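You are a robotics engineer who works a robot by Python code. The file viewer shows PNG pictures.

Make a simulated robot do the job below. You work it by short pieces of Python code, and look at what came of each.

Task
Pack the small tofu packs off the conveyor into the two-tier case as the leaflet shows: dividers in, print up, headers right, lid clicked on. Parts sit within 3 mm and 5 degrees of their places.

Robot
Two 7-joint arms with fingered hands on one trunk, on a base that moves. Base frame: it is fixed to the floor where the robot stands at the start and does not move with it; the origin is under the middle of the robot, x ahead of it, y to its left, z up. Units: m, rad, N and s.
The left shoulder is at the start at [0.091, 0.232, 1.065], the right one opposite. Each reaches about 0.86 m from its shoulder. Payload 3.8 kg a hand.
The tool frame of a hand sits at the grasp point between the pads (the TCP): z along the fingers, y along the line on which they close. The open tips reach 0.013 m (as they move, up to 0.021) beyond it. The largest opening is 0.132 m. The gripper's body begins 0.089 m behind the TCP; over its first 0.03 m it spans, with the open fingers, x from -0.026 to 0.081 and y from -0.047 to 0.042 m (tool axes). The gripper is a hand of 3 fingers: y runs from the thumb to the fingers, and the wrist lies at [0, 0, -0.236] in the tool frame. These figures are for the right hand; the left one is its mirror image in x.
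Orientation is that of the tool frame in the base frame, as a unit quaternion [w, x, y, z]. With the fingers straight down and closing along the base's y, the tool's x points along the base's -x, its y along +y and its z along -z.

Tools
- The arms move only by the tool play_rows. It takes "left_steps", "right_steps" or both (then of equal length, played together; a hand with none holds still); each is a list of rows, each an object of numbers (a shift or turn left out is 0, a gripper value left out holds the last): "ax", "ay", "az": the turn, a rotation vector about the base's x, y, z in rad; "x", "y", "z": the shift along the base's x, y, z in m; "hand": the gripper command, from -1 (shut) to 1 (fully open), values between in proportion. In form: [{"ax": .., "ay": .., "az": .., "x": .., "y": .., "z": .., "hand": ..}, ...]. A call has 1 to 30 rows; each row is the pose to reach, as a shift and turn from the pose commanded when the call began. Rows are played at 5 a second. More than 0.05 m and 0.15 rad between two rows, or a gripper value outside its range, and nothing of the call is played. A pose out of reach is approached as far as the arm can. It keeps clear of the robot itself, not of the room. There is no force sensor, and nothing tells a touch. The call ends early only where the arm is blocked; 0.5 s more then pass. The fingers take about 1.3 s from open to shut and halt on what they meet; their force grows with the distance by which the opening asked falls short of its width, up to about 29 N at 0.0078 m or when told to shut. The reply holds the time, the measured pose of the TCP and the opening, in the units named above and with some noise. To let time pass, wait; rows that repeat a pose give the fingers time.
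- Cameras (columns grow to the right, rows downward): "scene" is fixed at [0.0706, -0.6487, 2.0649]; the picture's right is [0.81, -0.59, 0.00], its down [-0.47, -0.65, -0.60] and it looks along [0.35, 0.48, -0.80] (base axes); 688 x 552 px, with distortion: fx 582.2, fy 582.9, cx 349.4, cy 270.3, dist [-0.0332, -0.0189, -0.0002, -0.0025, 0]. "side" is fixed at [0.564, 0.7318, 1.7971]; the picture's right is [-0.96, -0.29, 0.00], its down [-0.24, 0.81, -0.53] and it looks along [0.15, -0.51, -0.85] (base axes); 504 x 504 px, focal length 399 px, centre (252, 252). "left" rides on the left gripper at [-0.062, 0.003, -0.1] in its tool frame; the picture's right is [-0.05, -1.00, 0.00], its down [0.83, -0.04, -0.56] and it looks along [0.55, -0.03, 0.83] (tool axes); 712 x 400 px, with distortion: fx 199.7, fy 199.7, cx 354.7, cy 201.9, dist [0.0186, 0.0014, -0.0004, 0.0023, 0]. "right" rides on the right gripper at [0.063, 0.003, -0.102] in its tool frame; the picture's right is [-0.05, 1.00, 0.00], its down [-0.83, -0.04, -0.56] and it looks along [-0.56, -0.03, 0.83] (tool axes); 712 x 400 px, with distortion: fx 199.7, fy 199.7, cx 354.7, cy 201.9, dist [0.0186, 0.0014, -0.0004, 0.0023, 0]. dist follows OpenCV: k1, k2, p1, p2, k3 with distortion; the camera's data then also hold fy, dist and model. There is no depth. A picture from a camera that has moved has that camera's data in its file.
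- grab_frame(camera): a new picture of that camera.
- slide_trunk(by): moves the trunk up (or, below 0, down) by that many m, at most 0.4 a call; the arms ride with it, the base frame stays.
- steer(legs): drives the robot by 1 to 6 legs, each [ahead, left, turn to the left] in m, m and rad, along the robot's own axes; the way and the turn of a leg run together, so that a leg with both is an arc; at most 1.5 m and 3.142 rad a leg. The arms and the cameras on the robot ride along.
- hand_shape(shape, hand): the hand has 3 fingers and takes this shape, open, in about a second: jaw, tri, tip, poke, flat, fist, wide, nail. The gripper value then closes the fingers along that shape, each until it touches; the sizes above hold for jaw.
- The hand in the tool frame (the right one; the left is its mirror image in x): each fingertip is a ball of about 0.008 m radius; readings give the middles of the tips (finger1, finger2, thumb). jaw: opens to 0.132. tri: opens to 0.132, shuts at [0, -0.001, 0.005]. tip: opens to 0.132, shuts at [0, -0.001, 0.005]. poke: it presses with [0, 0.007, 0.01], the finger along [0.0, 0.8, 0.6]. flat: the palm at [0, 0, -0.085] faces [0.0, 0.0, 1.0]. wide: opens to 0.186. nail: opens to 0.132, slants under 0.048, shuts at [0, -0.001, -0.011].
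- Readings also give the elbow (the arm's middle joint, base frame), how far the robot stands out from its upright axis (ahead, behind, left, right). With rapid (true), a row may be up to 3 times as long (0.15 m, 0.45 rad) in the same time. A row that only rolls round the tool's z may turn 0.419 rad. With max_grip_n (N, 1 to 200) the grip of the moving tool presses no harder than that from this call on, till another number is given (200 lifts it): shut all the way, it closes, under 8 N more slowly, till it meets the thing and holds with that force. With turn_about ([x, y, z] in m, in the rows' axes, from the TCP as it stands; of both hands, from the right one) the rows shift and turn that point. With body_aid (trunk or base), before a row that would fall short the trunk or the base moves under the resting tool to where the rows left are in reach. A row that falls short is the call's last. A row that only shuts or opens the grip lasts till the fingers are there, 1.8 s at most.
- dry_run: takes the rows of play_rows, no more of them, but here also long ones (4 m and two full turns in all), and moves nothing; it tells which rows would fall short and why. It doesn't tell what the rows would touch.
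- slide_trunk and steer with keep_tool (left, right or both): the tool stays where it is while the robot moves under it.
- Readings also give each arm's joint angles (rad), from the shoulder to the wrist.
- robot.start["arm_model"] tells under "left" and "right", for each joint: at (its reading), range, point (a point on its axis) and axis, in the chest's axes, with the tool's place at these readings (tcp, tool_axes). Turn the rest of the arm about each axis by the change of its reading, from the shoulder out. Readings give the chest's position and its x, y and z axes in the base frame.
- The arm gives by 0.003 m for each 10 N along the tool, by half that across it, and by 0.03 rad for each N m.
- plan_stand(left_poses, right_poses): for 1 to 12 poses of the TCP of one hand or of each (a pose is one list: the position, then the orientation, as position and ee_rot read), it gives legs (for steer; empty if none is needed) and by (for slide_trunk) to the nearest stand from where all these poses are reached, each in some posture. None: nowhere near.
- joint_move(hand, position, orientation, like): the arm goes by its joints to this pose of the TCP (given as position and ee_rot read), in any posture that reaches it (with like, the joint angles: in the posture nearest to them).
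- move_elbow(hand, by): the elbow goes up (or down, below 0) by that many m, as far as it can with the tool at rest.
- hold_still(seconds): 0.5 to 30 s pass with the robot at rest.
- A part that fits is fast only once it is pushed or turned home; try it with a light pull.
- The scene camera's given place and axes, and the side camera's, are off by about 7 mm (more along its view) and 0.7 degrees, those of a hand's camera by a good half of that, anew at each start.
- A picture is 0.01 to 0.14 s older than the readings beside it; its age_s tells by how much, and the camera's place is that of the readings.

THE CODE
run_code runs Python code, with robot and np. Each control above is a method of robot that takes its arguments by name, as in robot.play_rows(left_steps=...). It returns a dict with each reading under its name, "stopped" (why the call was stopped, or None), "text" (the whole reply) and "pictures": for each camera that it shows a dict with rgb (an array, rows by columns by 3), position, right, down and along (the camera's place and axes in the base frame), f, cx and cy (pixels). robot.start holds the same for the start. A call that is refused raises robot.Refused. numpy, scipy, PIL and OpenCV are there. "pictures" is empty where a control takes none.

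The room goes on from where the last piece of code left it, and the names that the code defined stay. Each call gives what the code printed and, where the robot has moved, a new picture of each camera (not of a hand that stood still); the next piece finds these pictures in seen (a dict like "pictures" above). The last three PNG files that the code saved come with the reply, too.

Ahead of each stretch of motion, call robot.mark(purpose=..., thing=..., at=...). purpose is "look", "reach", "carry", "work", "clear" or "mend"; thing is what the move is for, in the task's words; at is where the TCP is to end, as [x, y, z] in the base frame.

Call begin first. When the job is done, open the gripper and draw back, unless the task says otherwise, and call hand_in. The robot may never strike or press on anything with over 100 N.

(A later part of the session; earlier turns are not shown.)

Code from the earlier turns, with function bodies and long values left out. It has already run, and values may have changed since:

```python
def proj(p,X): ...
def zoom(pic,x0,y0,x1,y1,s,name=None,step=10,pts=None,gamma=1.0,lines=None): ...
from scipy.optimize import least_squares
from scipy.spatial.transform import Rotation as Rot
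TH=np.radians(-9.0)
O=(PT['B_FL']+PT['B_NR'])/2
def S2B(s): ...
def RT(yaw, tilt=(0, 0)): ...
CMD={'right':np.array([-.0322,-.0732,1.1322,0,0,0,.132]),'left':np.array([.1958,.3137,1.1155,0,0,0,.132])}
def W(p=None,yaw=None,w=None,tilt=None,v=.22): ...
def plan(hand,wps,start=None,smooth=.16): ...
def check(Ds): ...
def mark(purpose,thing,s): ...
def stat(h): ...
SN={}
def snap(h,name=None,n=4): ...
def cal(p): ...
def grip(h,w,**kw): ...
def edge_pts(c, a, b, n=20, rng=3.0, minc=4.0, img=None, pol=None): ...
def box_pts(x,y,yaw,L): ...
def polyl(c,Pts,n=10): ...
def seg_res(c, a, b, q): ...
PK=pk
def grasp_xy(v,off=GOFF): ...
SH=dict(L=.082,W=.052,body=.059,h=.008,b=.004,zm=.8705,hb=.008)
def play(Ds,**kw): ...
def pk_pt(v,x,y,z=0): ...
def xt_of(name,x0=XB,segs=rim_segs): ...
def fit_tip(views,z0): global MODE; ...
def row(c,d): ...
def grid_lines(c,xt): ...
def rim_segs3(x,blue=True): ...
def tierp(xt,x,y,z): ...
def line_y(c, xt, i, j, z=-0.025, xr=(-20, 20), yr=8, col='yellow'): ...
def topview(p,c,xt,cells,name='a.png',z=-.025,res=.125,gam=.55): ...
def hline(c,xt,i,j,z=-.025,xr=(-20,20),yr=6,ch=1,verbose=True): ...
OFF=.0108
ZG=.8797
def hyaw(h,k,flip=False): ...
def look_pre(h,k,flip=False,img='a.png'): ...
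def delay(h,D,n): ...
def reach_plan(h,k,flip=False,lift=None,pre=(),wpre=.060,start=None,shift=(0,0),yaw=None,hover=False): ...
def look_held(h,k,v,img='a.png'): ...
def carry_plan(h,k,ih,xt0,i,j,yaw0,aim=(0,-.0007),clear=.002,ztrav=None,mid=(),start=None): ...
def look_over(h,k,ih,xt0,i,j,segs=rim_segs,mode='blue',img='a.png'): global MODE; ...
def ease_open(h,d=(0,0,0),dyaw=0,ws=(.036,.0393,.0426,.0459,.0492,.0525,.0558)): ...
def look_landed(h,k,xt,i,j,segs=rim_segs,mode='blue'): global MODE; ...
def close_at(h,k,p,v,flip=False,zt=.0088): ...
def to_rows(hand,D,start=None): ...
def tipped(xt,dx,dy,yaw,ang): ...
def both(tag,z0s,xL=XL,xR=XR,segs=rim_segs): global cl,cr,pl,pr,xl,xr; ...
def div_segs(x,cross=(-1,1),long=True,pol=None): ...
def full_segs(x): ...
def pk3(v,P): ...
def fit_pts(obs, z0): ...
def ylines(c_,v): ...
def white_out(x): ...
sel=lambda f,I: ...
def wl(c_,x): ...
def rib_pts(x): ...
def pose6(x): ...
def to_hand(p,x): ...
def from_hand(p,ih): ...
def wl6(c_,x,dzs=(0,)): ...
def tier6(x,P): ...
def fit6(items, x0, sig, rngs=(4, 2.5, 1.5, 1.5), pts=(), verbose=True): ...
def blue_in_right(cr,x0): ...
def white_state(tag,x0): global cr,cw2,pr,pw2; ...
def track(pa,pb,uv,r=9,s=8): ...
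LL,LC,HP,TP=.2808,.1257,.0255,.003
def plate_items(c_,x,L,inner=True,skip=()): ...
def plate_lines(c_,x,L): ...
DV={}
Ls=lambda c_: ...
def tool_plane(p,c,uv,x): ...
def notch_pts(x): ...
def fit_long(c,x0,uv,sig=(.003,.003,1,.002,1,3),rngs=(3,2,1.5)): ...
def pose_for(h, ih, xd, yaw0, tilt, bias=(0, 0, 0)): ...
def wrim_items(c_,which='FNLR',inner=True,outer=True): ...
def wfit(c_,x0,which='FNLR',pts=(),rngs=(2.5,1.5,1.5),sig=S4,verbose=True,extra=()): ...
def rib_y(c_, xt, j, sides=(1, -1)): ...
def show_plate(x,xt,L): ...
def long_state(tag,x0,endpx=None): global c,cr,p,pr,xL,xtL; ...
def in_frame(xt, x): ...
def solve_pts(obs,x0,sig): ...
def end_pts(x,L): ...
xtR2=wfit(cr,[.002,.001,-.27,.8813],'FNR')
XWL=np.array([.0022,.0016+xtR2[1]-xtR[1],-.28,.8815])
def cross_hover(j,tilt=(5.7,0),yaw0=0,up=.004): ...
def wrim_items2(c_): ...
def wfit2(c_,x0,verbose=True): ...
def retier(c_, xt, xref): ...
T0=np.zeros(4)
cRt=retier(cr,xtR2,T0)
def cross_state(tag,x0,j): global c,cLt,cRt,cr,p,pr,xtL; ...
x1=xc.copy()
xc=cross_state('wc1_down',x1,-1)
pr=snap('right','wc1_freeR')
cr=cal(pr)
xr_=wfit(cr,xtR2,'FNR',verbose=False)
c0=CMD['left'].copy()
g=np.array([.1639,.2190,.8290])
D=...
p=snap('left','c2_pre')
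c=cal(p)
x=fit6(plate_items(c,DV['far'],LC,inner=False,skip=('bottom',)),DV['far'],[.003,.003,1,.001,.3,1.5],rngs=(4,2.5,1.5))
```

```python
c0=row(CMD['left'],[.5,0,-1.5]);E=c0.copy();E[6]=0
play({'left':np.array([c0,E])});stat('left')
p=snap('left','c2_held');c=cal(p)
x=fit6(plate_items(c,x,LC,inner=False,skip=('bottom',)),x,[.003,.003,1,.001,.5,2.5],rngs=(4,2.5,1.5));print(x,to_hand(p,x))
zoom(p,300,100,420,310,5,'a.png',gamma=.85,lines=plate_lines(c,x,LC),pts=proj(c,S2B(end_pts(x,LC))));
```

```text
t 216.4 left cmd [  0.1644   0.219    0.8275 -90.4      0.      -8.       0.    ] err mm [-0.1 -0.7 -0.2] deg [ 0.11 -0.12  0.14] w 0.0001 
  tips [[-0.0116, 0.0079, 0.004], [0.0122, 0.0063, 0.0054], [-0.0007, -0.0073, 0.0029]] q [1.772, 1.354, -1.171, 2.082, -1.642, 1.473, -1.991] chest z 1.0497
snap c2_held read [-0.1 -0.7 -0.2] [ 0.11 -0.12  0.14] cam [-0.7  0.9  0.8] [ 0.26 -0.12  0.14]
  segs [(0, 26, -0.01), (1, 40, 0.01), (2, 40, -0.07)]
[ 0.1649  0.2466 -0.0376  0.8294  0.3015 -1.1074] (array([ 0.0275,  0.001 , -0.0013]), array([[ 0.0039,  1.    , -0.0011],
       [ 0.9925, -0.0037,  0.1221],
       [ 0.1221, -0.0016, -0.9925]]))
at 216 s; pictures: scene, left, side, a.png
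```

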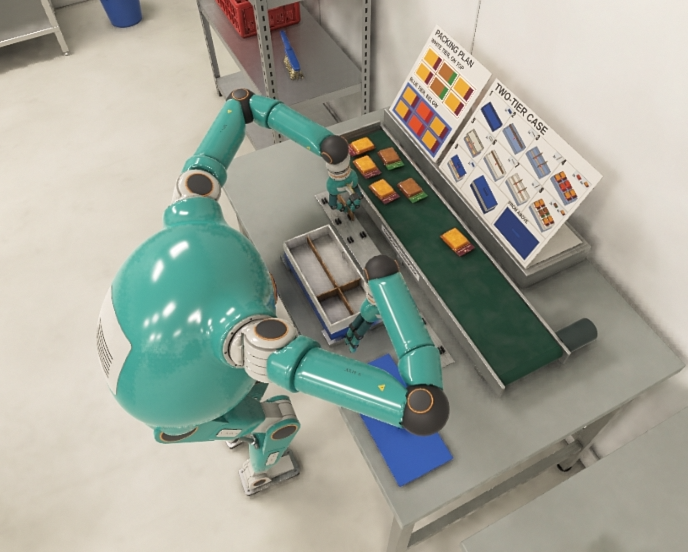

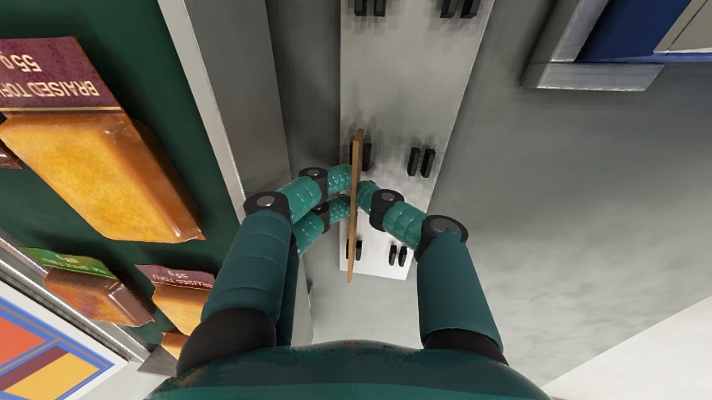

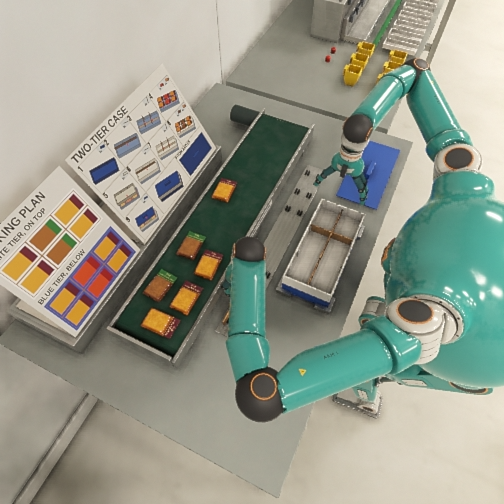

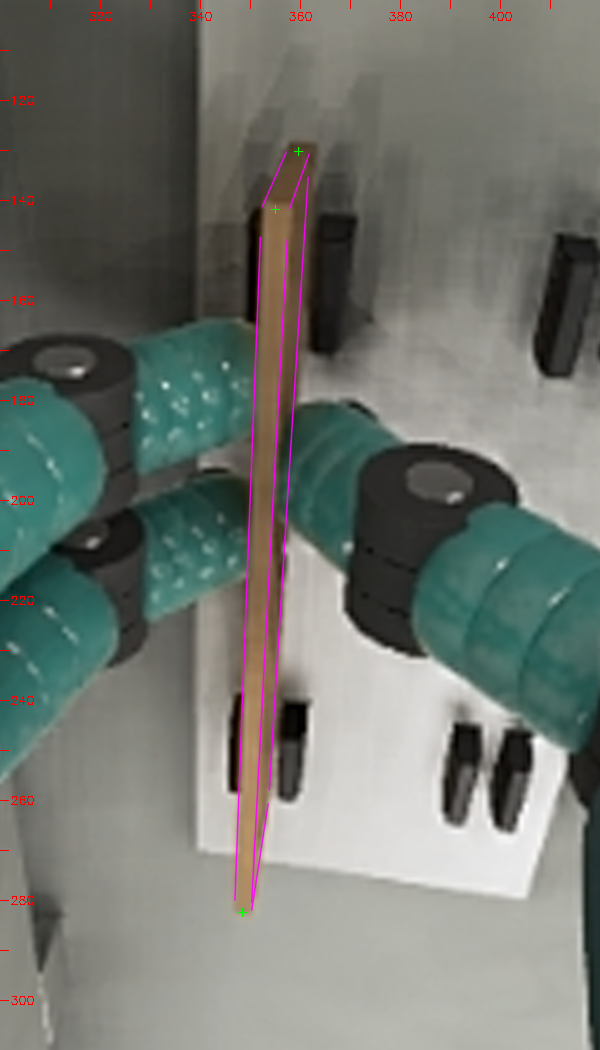

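```python
pts=[(c,[0,-LC/2,0],np.array([355.,140.6])),(c,[0,-LC/2,-HP],np.array([360.4,128.7])),(c,[0,LC/2,0],np.array([348.5,282.3]))]
x=fit6(plate_items(c,x,LC,inner=False,skip=('bottom',)),x,[.003,.003,1,.001,.5,2.5],rngs=(2.5,1.5),pts=pts);ihD=to_hand(p,x);print(x,ihD)
tp,yw=cross_hover(1,tilt=(5.7,0));print(tp,yw)
c0=CMD['left'].copy();mark('carry','cross divider',tp-[0,0,.04])
D=plan('left',[W([c0[0],c0[1],.85],v=.07),W([c0[0]-.004,c0[1],.905],v=.15),W([.145,.20,.93],yaw=-82),W(tp+[.004,.006,.024],yaw=yw,tilt=(5.7,0)),W(tp+[0,0,.012],v=.08),W(tp,v=.05)])
print(len(D));check({'left':D});play({'left':D});stat('left')
p=snap('left');x1=from_hand(p,ihD);x1[:2]-=XWL[:2];x1[3]-=XWL[3];x1[2]-=XWL[2];print(x1)
xc=cross_state('c2_over',x1,1)
```

```text
segs [(0, 26, -0.0), (1, 40, 0.01), (2, 40, -0.01)]
[ 0.1649  0.2464 -0.0523  0.8292  0.4447 -0.9935] (array([ 0.0273,  0.001 , -0.0012]), array([[ 0.0036,  1.    , -0.0036],
       [ 0.9923, -0.0031,  0.1241],
       [ 0.1241, -0.004 , -0.9923]]))
[0.0301 0.0465 0.9097] -0.48565123095828255
20
t 220.7 left cmd [ 0.0301  0.0465  0.9097 -0.4857  5.7     0.      0.    ] err mm [ 0.  -1.2  0.2] deg [ 0.05 -0.04  0.18] w 0.0001 
  tips [[-0.0116, 0.0079, 0.004], [0.0122, 0.0063, 0.0054], [-0.0007, -0.0073, 0.0029]] q [2.232, 0.855, -1.272, 2.15, -1.264, 1.649, 0.22] chest z 1.0494
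snap None read [ 0.  -1.2  0.2] [ 0.05 -0.04  0.18] cam [-1.8  0.3  0.2] [ 0.03 -0.07  0.14]
[-0.0003  0.0474 90.1605  0.0297 -1.384   0.206 ]
snap c2_over read [ 0.  -1.2  0.2] [ 0.05 -0.04  0.18] cam [-1.8  0.3  0.2] [ 0.03 -0.07  0.14]
snap c2_overR read [ 0.8 -0.5  0. ] [-0.07 -0.09  0.08] cam [-0.5  0.2  0.7] [-0.03 -0.02 -0.  ]
tier [ 0.003  -0.0001 -0.2402  0.8813] [ 0.0019  0.     -0.2857  0.8816]
  segs [(0, 29, -0.0), (1, 19, 0.18), (2, 19, -0.19), (3, 40, -0.01), (4, 39, -0.0), (6, 18, 0.0), (7, 23, 0.14)]
[ 0.0005  0.0468 90.0471  0.0312 -1.93   -1.1984]
   ends (right top, right bottom, left top, left bottom), mm in the tier: [[63.3, 46.9, 32.5], [63.9, 46.0, 7.0], [-62.3, 46.7, 29.9], [-61.8, 45.9, 4.4]] tilt [-1.93 -1.2 ]
at 221 s; pictures: scene, left, side, b.png
```

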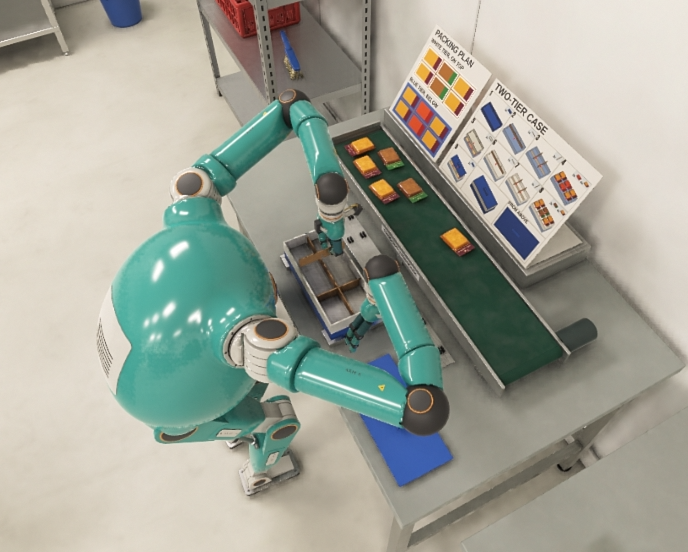

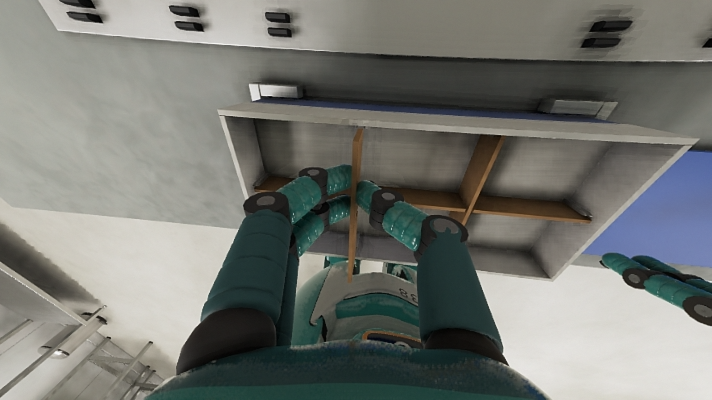

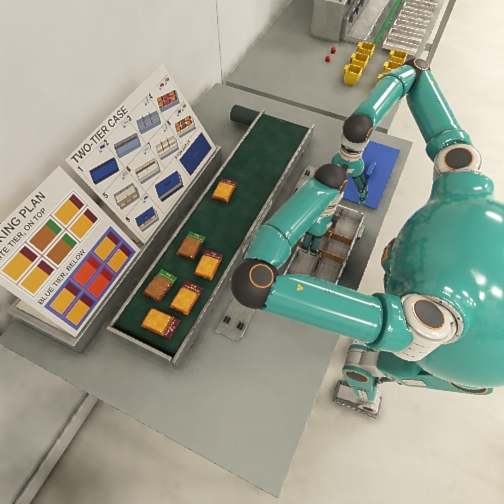

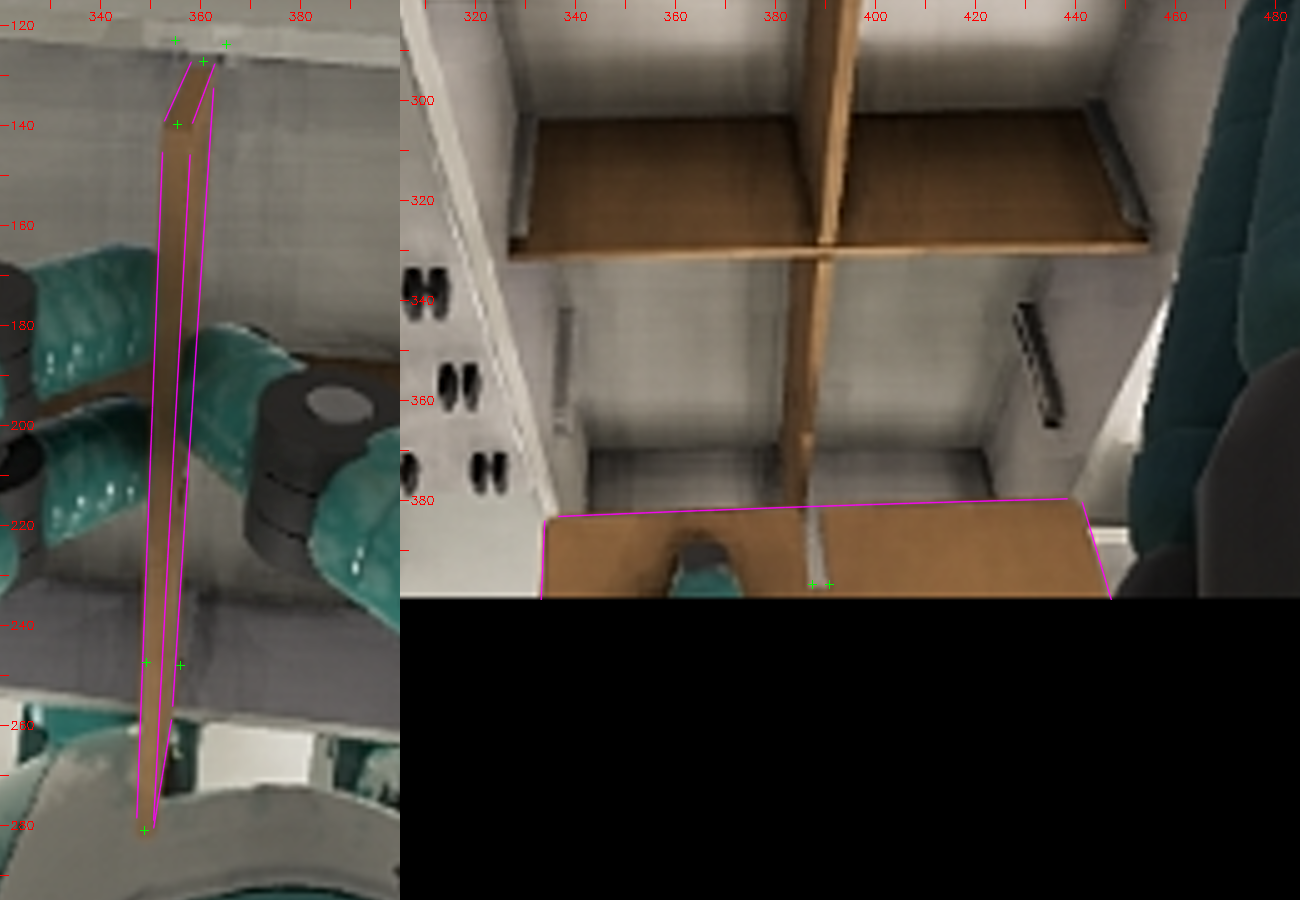

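```python
def segchk(c_,a,b,pol=None,rng=2.5):
    q,T,N=edge_pts(c_,np.array(a),np.array(b),n=40,rng=rng,pol=pol,minc=2.);r=seg_res(c_,np.array(a),np.array(b),q);k=np.abs(r-np.median(r))<1
    pf=np.polyfit(T[k],r[k],1);print(len(q),k.sum(),'res at ends px',round(pf[1],2),round(pf.sum(),2))
segchk(cRt,[.06,.141,-.034],[-.06,.141,-.034])
segchk(cRt,[.055,-.049,-.034],[-.055,-.049,-.034])
segchk(cRt,[.06,-.046,-.0083],[-.06,-.046,-.0083])
segchk(cRt,[.06,-.141,0],[-.06,-.141,0])
segchk(cRt,[.06,.0445,.0057],[-.06,.0445,.0057])
L=[[[.0635,.141,-.034],[-.0635,.141,-.034]],[[.0635,.0445,.0057],[-.0635,.0445,.0057]],[[.0635,-.141,0],[.0635,.141,0]],[[-.0635,-.141,0],[-.0635,.141,0]],[[.0675,-.141,0],[.0675,.141,0]],[[-.0675,-.141,0],[-.0675,.141,0]],[[0.0015,-.141,-.0083],[.0015,.141,-.0083]],[[-0.0015,-.141,-.0083],[-.0015,.141,-.0083]]]
zoom(pr,315,330,465,400,9,'b.png',gamma=.9,lines=sum([polyl(cRt,l,40) for l in L],[]));
zoom(pr,315,330,465,400,9,'a.png',gamma=.9);
```

```text
29 27 res at ends px -0.88 -0.34
38 38 res at ends px -0.34 -0.45
40 39 res at ends px -0.14 -0.55
27 26 res at ends px 0.09 0.04
40 38 res at ends px 0.66 -0.82
at 221 s; pictures: b.png, a.png
```

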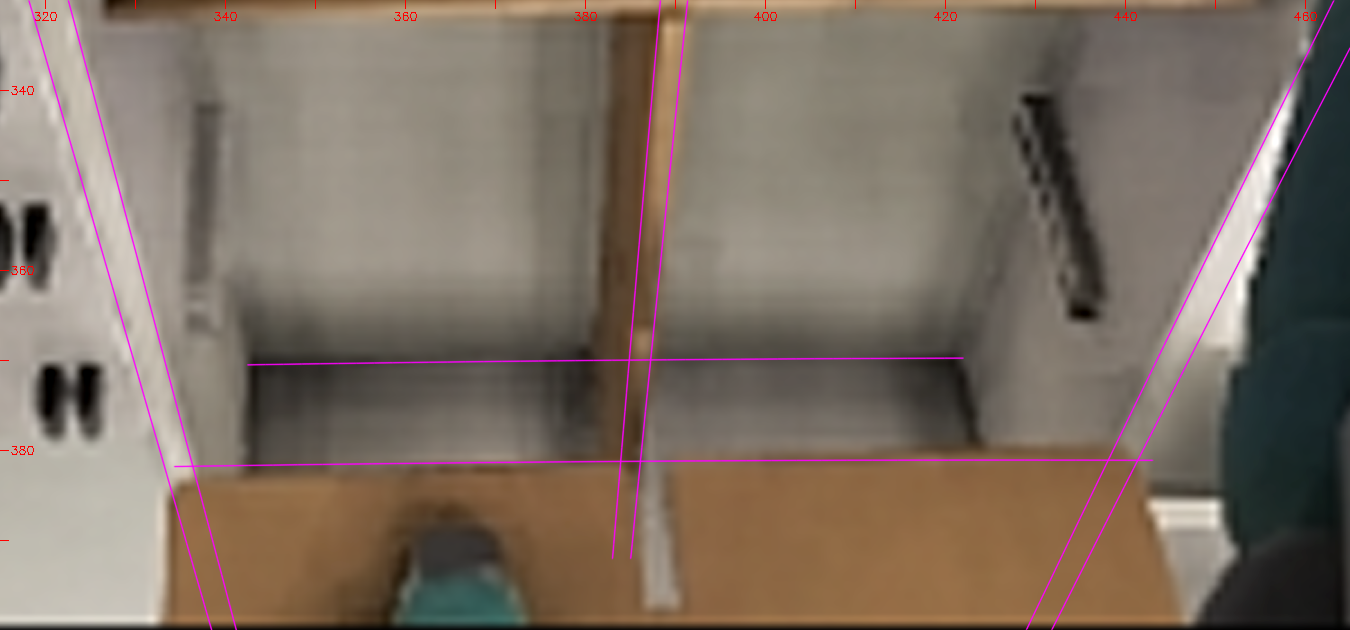

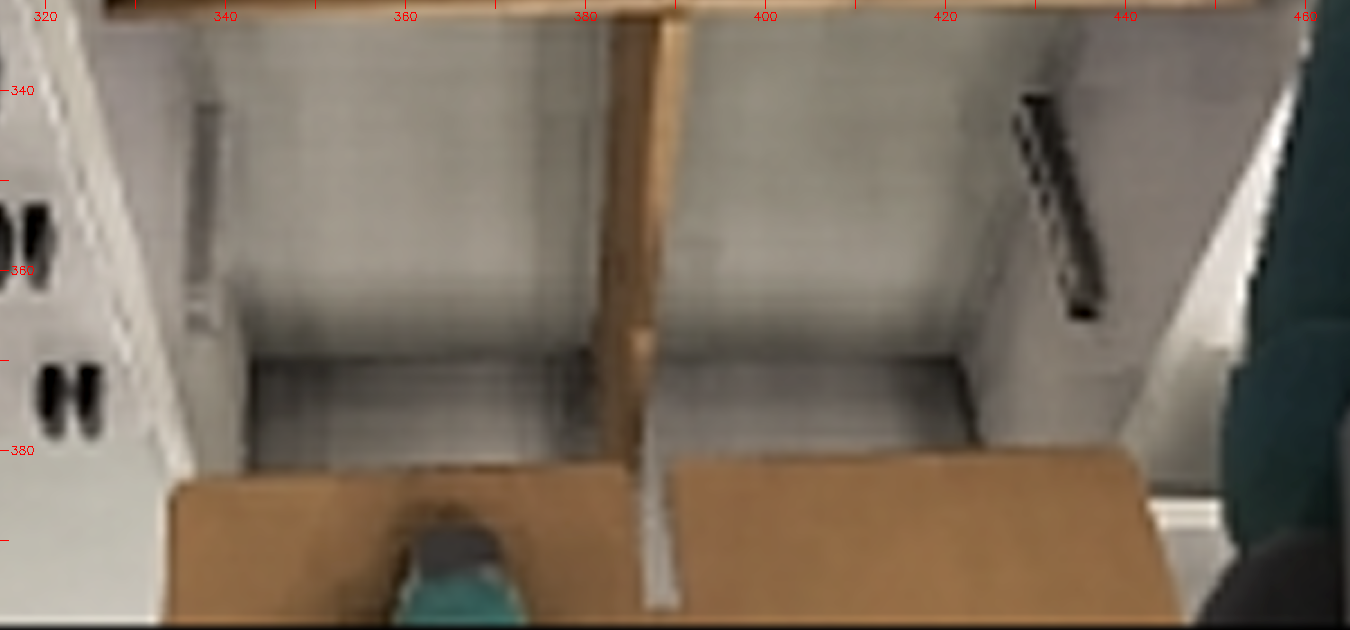

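```python
def retarget(h,xc,xd,xt):
    # hand command that takes the held part from xc to xd (both in the tier's frame)
    t0,R0=pose6(xt);tc,Rc=pose6(xc);td,Rd=pose6(xd);tc=R0@tc+t0;td=R0@td+t0;Q=R0@Rd@Rc.T@R0.T
    c0=CMD[h];pn=td+Q@(c0[:3]-tc);Rn=Q@RT(c0[3],c0[4:6])
    so=least_squares(lambda a:Rot.from_matrix(RT(a[0],a[1:])@Rn.T).as_rotvec(),c0[3:6]);return np.r_[pn,so.x,c0[6]]
xm=xc.copy();xm[4:]*=.9
A=retarget('left',xm,[0,.0475,90,.0285,0,0],XWL);print(A)
c0=CMD['left'].copy()
D=np.array([(c0+A)/2,A,row(A,[0,0,-2.5]),row(A,[0,0,-5.5]),row(A,[0,0,-8.5])]);play({'left':D});stat('left')
xc=cross_state('c2_enter',[0,.0475,90,.020,0,0],1)
```

```text
[ 0.0296  0.0473  0.9066 -0.586   7.4435  1.0598  0.    ]
t 222.2 left cmd [ 0.0296  0.0473  0.8981 -0.586   7.4435  1.0598  0.    ] err mm [-0.3 -1.  -0.5] deg [-0.18  0.16  0.06] w 0.0 
  tips [[-0.0116, 0.0079, 0.004], [0.0122, 0.0063, 0.0054], [-0.0007, -0.0073, 0.0029]] q [2.217, 0.831, -1.295, 2.131, -1.269, 1.656, 0.215] chest z 1.0494
snap c2_enter read [-0.3 -1.  -0.5] [-0.18  0.16  0.06] cam [-1.1 -1.3  2.2] [-0.14  0.29  0.21]
snap c2_enterR read [ 0.7 -0.6  0. ] [-0.07 -0.09  0.08] cam [-0.6  0.1  0.7] [-0.04 -0.02 -0.02]
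tier [ 0.0029 -0.0003 -0.2981  0.8816] [ 0.0018  0.0001 -0.2692  0.8815]
  segs [(0, 30, -0.0), (1, 27, 0.09), (2, 24, -0.1), (3, 36, -0.0), (4, 38, -0.0), (6, 37, 0.0), (7, 37, 0.07)]
[ 0.0001  0.0469 90.15    0.0209 -0.4389  0.2584]
   ends (right top, right bottom, left top, left bottom), mm in the tier: [[63.0, 47.1, 20.6], [62.9, 46.9, -4.9], [-62.7, 46.8, 21.2], [-62.8, 46.6, -4.3]] tilt [-0.44  0.26]
at 222 s; pictures: scene, left, side, b.png
```

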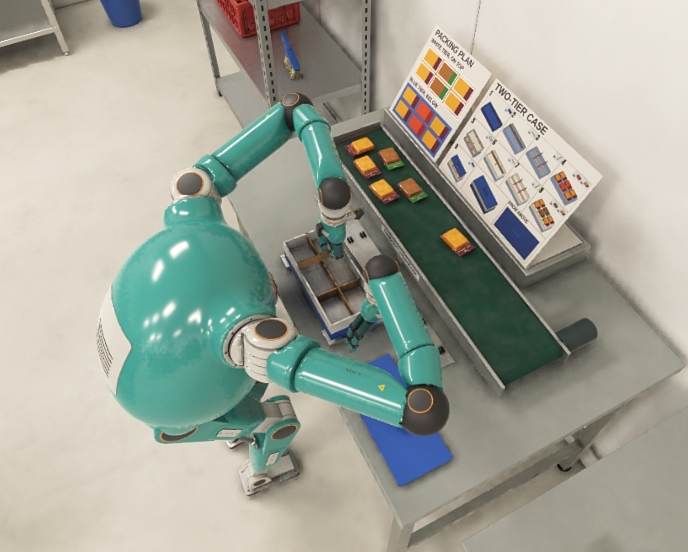

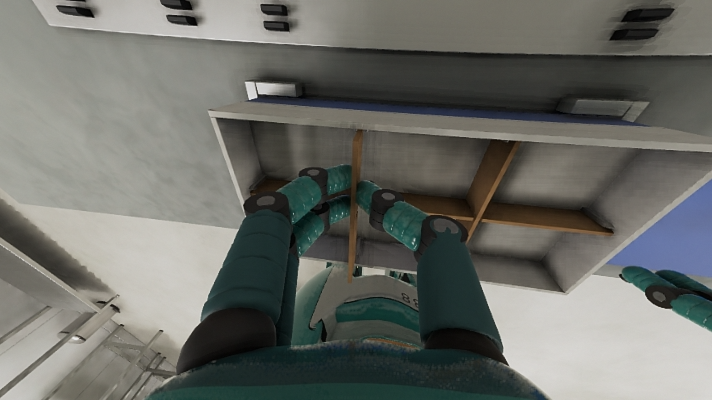

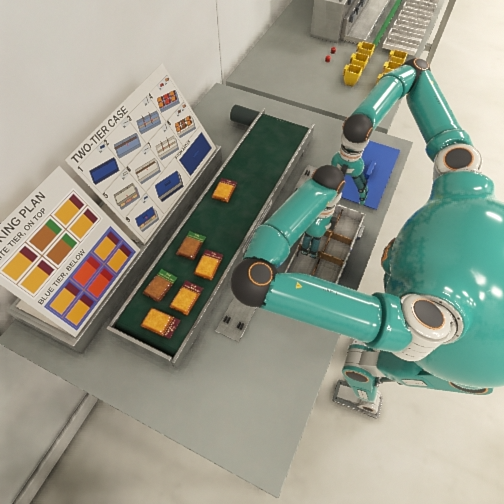

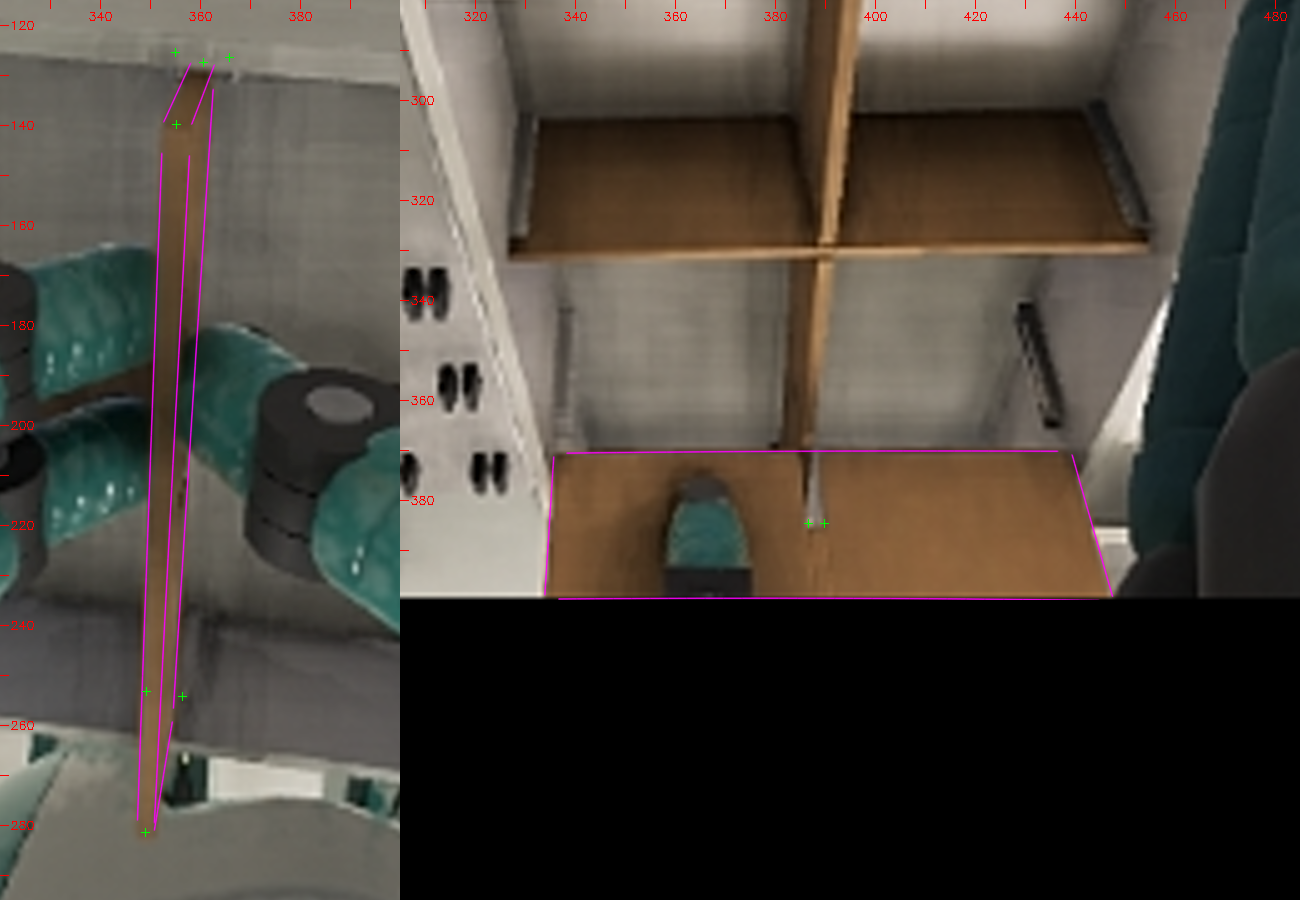

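```python
c0=CMD['left'].copy()
play({'left':np.array([row(c0,d) for d in([0,.6,-1.5],[0,.6,-4],[0,.6,-6.5],[0,.6,-9],[0,.6,-12])])})
x1=xc.copy();x1[:2]+=[0,.0006];x1[3]-=.012
xc=cross_state('wc2_mid',x1,1);stat('left')
```

```text
snap wc2_mid read [-0.5 -0.3  0.1] [-0.18  0.16  0.06] cam [-1.5 -1.9  0.8] [-0.05  0.17  0.29]
snap wc2_midR read [ 0.8 -0.6  0. ] [-0.07 -0.09  0.08] cam [-0.4  0.   0.6] [-0.04 -0.01 -0.01]
tier [ 0.0026 -0.0005 -0.3069  0.8804] [ 0.0021  0.0002 -0.2744  0.8814]
  segs [(0, 29, -0.0), (1, 27, 0.01), (2, 23, 0.0), (3, 18, -0.09), (4, 25, 0.0), (5, 32, -0.14), (6, 33, 0.22)]
[ 0.0003  0.0478 90.0721  0.0104 -0.2455  0.0497]
   ends (right top, right bottom, left top, left bottom), mm in the tier: [[63.2, 47.9, 10.4], [63.1, 47.8, -15.1], [-62.5, 47.7, 10.5], [-62.6, 47.6, -15.0]] tilt [-0.25  0.05]
t 223.5 left cmd [ 0.0296  0.0479  0.8861 -0.586   7.4435  1.0598  0.    ] err mm [-0.5 -0.3  0.1] deg [-0.18  0.16  0.06] w 0.0 
  tips [[-0.0116, 0.0079, 0.004], [0.0122, 0.0063, 0.0054], [-0.0007, -0.0073, 0.0029]] q [2.194, 0.829, -1.309, 2.142, -1.299, 1.642, 0.22] chest z 1.0494
at 224 s; pictures: scene, left, side, b.png
```

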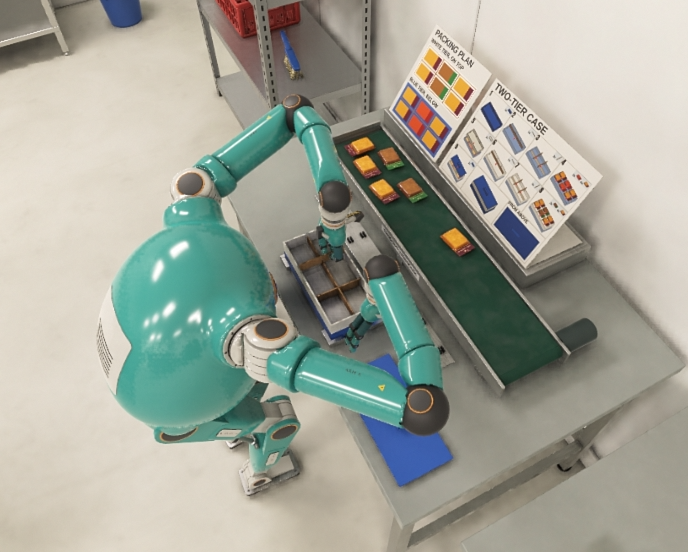

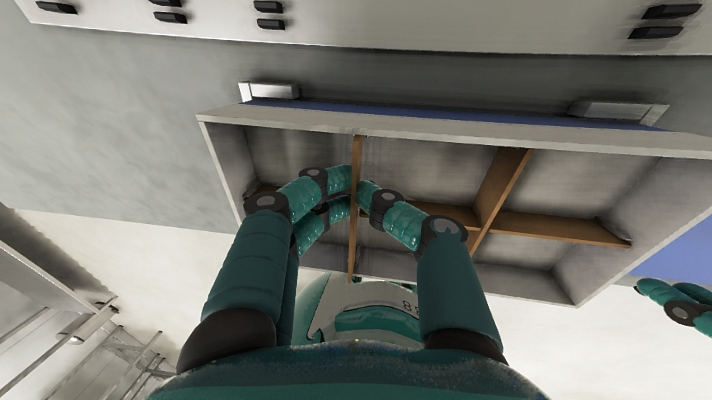

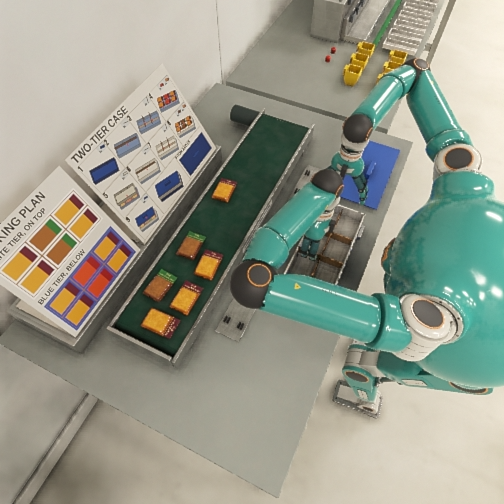

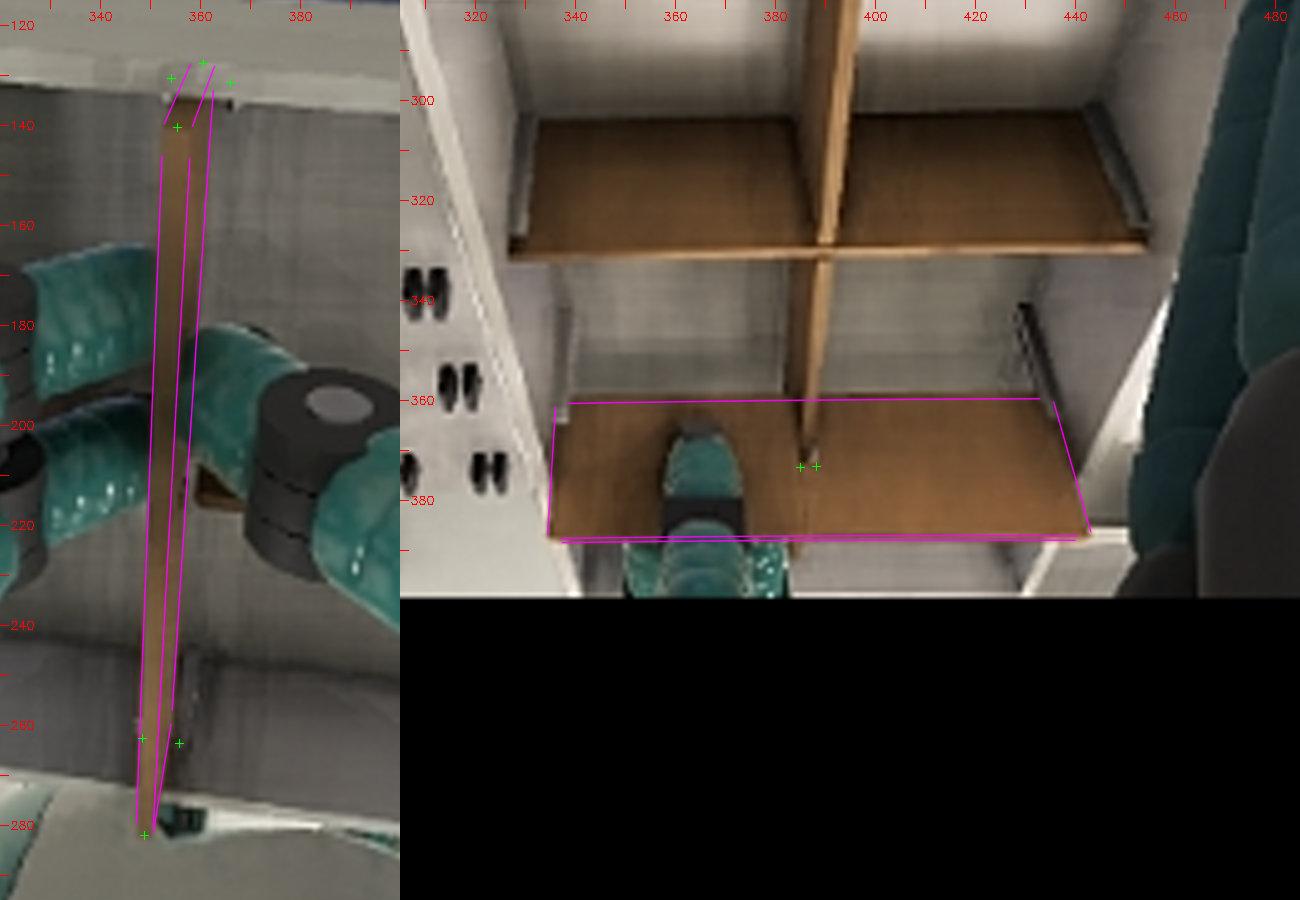

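```python
c0=CMD['left'].copy()
play({'left':np.array([row(c0,[0,0,-d]) for d in(3,7,11,14.5,17,18.3,19)])})
stat('left')
pr=snap('right','wc2_downR');cr=cal(pr);xr_=wfit(cr,xtR2,'FNR',verbose=False);print(xr_)
Ls_=[[[-.063,yy+s,-.0083],[.063,yy+s,-.0083]] for s in(-.0015,.0015) for yy in(-.0475,.0475)]+[[[-.06,yy-.0015,-.034],[.06,yy-.0015,-.034]] for yy in(-.0475,.0475)]
cRt=retier(cr,xr_,T0);zoom(pr,315,290,465,390,8,'b.png',gamma=.8,lines=sum([polyl(cRt,l,30) for l in Ls_],[]));
```

```text
t 225.0 left cmd [ 0.0296  0.0479  0.8671 -0.586   7.4435  1.0598  0.    ] err mm [ 1.1 -0.3  2. ] deg [-0.05  0.06  0.04] w 0.0 
  tips [[-0.0116, 0.0079, 0.004], [0.0122, 0.0063, 0.0054], [-0.0007, -0.0073, 0.0029]] q [2.171, 0.82, -1.347, 2.152, -1.344, 1.609, 0.225] chest z 1.0502
snap wc2_downR read [ 0.5 -0.6  0. ] [-0.07 -0.09  0.08] cam [-0.8  0.1  0.7] [-0.04 -0.02 -0.01]
[ 0.002   0.0003 -0.2722  0.881 ]
at 225 s; pictures: scene, left, side, b.png
```

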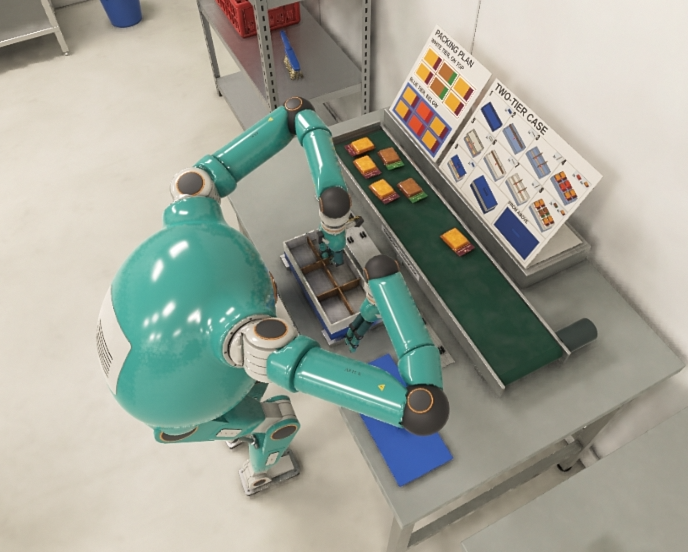

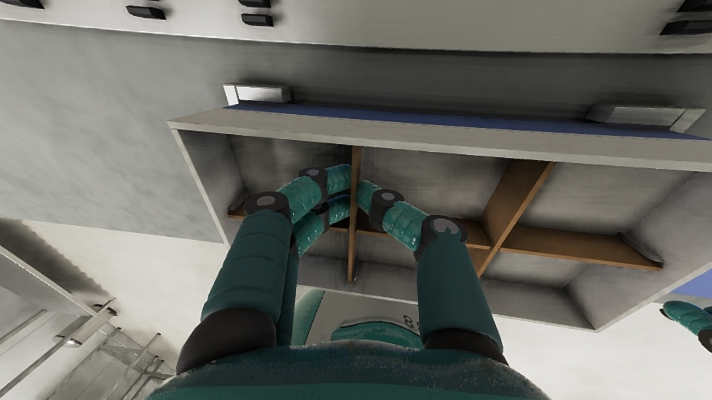

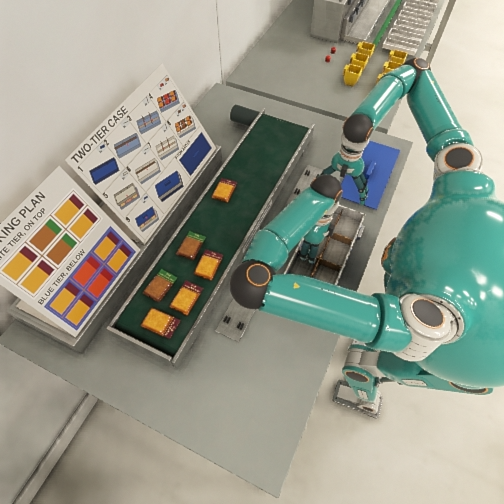

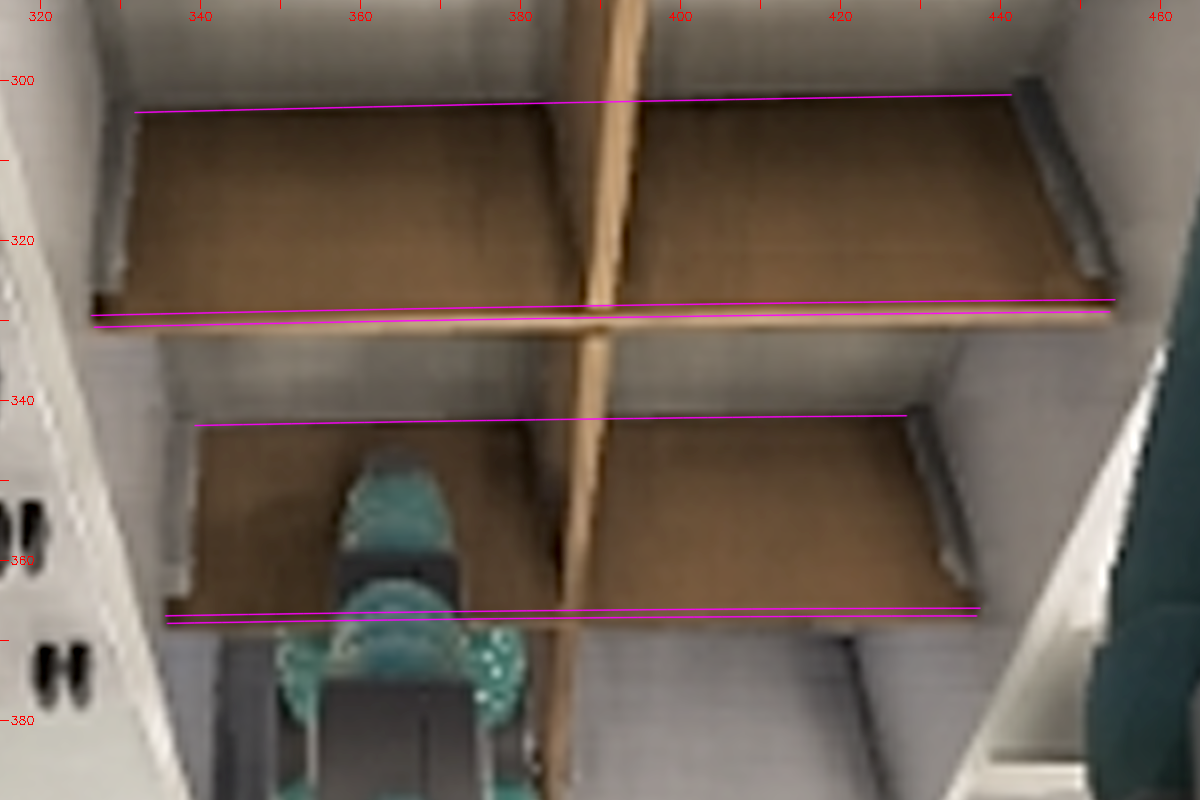

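```python
mark('clear','cross divider',CMD['left'][:3]+[0,0,.04])
grip('left',.018);stat('left')
for k in SN:
    if k[0] in 'YRB' and k[1].isdigit(): print(k,SN[k]['hand'],SN[k]['cmd'].round(4),SN[k]['t'])
print(SH,PK,TH,O)
```

```text
t 226.2 left cmd [ 0.0296  0.0479  0.8671 -0.586   7.4435  1.0598  0.018 ] err mm [-0.3 -0.5  0.9] deg [-0.06  0.17  0.05] w 0.0169 
  tips [[-0.0124, 0.017, 0.0046], [0.0124, 0.0163, 0.0053], [0.0001, -0.0183, 0.0047]] q [2.168, 0.82, -1.351, 2.154, -1.347, 1.607, 0.227] chest z 1.05
Y2_pre right [ 0.3429 -0.3455  0.882  80.7902  0.      0.      0.06  ] None
Y2_held right [ 0.3417 -0.3453  0.879  80.7902  0.      0.      0.03  ] None
Y2_over right [-0.0312 -0.0893  0.8563 89.424   0.      0.      0.03  ] None
Y2_in right [-0.0312 -0.0893  0.8563 89.424   0.      0.      0.068 ] None
Y2_m1 right [-0.0662 -0.128   0.8363 90.      0.     14.      0.03  ] None
Y2_m2 right [-0.0662 -0.123   0.8389 90.      0.     14.      0.03  ] None
Y2_m3 right [-0.0682 -0.1158  0.8385 90.      0.     14.      0.03  ] None
R2x right [-0.0682 -0.1158  0.8385 90.      0.     14.      0.03  ] None
R3x right [-0.0682 -0.1228  0.8352 90.      0.     14.      0.03  ] None
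Y2_mended right [-0.035 -0.105  0.885 90.     0.     0.     0.06 ] None
Y2_flat left [  0.045   -0.0508   0.8509 -90.     -12.       0.       0.132 ] None
R2_pre left [   0.3459    0.054     0.906  -100.4753    0.        0.        0.06  ] None
Y3_pre right [ 0.2772 -0.2187  0.8797 84.1373  0.      0.      0.058 ] None
R2_held left [   0.3458    0.0548    0.8787 -100.4753    0.        0.        0.03  ] None
Y3_held right [ 0.2772 -0.2187  0.8797 84.1373  0.      0.      0.03  ] None
R2_over left [ -0.0311   0.01     0.8583 -90.4915   0.       0.       0.03  ] None
R2_in left [ -0.0301   0.01     0.8578 -90.4915   0.       0.       0.0558] None
Y3_over right [ -0.0311   0.1059   0.858  -90.6362   0.       0.       0.03  ] None
Y3_in right [ -0.0314   0.1063   0.857  -90.6362   0.       0.       0.0558] None
Y4_pre right [  0.2738  -0.0785   0.8797 -91.2595   0.       0.       0.059 ] None
Y4_held right [  0.2738  -0.0785   0.8797 -91.2595   0.       0.       0.03  ] None
Y4_over right [ 0.0346  0.1051  0.858  89.7642  0.      0.      0.03  ] None
Y4_in right [ 0.0335  0.1047  0.8575 89.7642  0.      0.      0.0558] None
R1_pre right [ 0.3485 -0.1806  0.8797 84.7463  0.      0.      0.06  ] None
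R1_held right [ 0.3487 -0.178   0.878  84.7463  0.      0.      0.03  ] None
R1_over right [ 0.0336  0.0109  0.858  87.9823  0.      0.      0.03  ] None
R1_in right [ 0.0329  0.0109  0.8575 88.7823  0.      0.      0.0558] None
{'L': 0.082, 'W': 0.052, 'body': 0.059, 'h': 0.009, 'b': 0.0045, 'zm': 0.8705, 'hb': 0.009} {'Y1': array([ 0.2688, -0.315 ,  2.5979,  0.8705]), 'Y2': array([ 0.3433, -0.3502, -9.2098,  0.8705]), 'Y3': array([  0.2795,  -0.2077, 174.1373,   0.8705]), 'R1': array([ 0.3487, -0.1911, -5.2537,  0.8705]), 'Y4': array([  0.2753,  -0.0674, 178.7405,   0.8705]), 'Y5': array([ 0.3495, -0.0602,  6.8021,  0.8705]), 'R2': array([  0.3439,   0.0433, -10.4753,   0.8705]), 'B1': array([0.3399, 0.1574, 4.142 , 0.8705]), 'Y6': array([0.2657, 0.1911, 5.6603, 0.8705]), 'B2': array([ 0.3506,  0.301 , -4.4945,  0.8705]), 'Y7': array([0.2695, 0.3024, 0.2498, 0.8705]), 'Y8': array([  0.2927,   0.3907, -89.3341,   0.8705])} -0.15707963267948966 [0.5369 0.0936 0.    ]
at 226 s; pictures: scene, left, side
```

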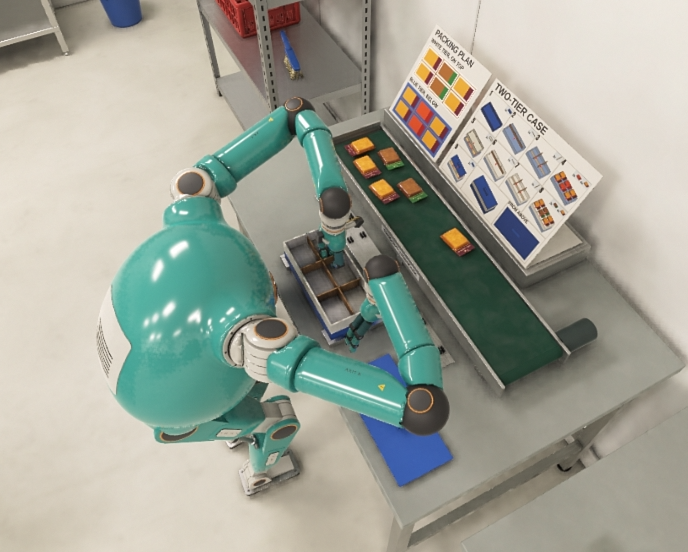

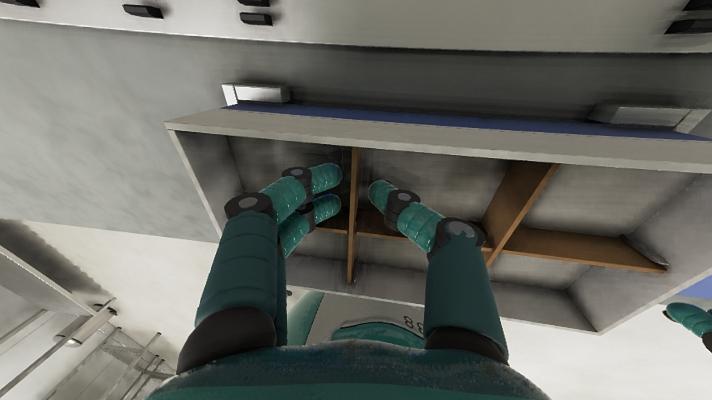

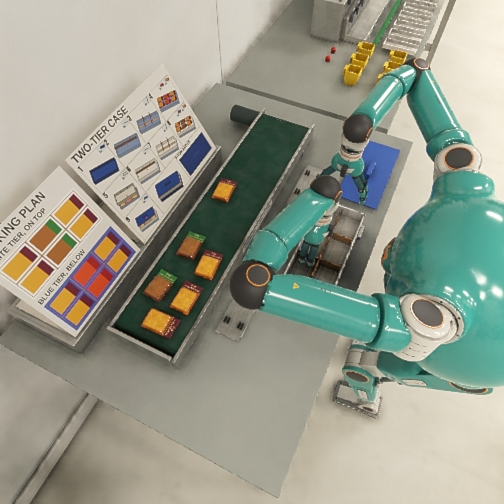

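```python
def hover_plan(h,k,flip=False,pre=(),wpre=.060,zt=.93,zh=.906,start=None):
    g=grasp_xy(PK[k],OFF)-np.array([.0012,.0003])*(h=='right');yw=hyaw(h,k,flip)
    c0=(CMD[h] if start is None else start).copy();d=np.r_[g,0]-np.r_[c0[:2],0];d/=np.linalg.norm(d)
    return plan(h,list(pre)+[W(np.r_[g,zt]-d*.025,yw,wpre,tilt=(0,0),v=.22),W([g[0],g[1],zh],v=.12)],start=start),np.r_[g,ZG]
cl=CMD['left'].copy();cr0=CMD['right'].copy()
DL,gl=hover_plan('left','Y6',pre=[W([cl[0],cl[1]-.0005,.905],v=.09),W([.05,.06,.922],yaw=-10)],wpre=.058)
DR,gr=hover_plan('right','Y5',pre=[W([.04,-.205,.925],w=.11,v=.13)])
print(len(DL),len(DR),gl,gr)
check({'left':DL,'right':DR})
mark('reach','yellow tofu packs',gl)
play({'left':DL,'right':DR});stat('left');stat('right')
pL,cL,vL=look_pre('left','Y6',img='a.png');pR,cR,vR=look_pre('right','Y5',img='b.png');print(vL,vR)
```

```text
17 14 [0.2646 0.2018 0.8797] [ 0.347  -0.0497  0.8797]
t 230.1 left cmd [  0.2646   0.2018   0.906  -84.3397   0.       0.       0.058 ] err mm [-0.3 -1.5 -0.1] deg [-0.11  0.23  0.1 ] w 0.0564 
  tips [[-0.0117, 0.0356, 0.0051], [0.0116, 0.0357, 0.0059], [0.0, -0.038, 0.0033]] q [1.998, 1.072, -1.171, 1.436, -1.475, 1.728, -2.21] chest z 1.0496
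t 230.1 right cmd [ 0.347  -0.0497  0.906  96.8021  0.      0.      0.06  ] err mm [1.7 0.1 1.6] deg [-0.09  0.07  0.25] w 0.0601 
  tips [[0.0117, 0.0375, 0.0048], [-0.0123, 0.038, 0.0048], [-0.0002, -0.0391, 0.0043]] q [2.185, 0.405, -1.182, 0.494, 1.503, -1.735, -2.7] chest z 1.0496
snap Y6_pre read [-0.3 -1.5 -0.1] [-0.11  0.23  0.1 ] cam [-0.7 -1.4  0.9] [-0.04  0.15  0.23]
   pack in tool mm [-10.3   1.9  36. ] yaw diff -0.4 129 0.21
snap Y5_pre read [1.7 0.1 1.6] [-0.09  0.07  0.25] cam [ 1.8 -0.3  0.5] [-0.1   0.1   0.14]
   pack in tool mm [11.2  0.4 36.3] yaw diff -0.5 138 0.19
[0.2669 0.1903 5.3822 0.8704] [ 0.3497 -0.0611  6.5183  0.8707]
at 230 s; pictures: scene, right, left, side, a.png, b.png
```

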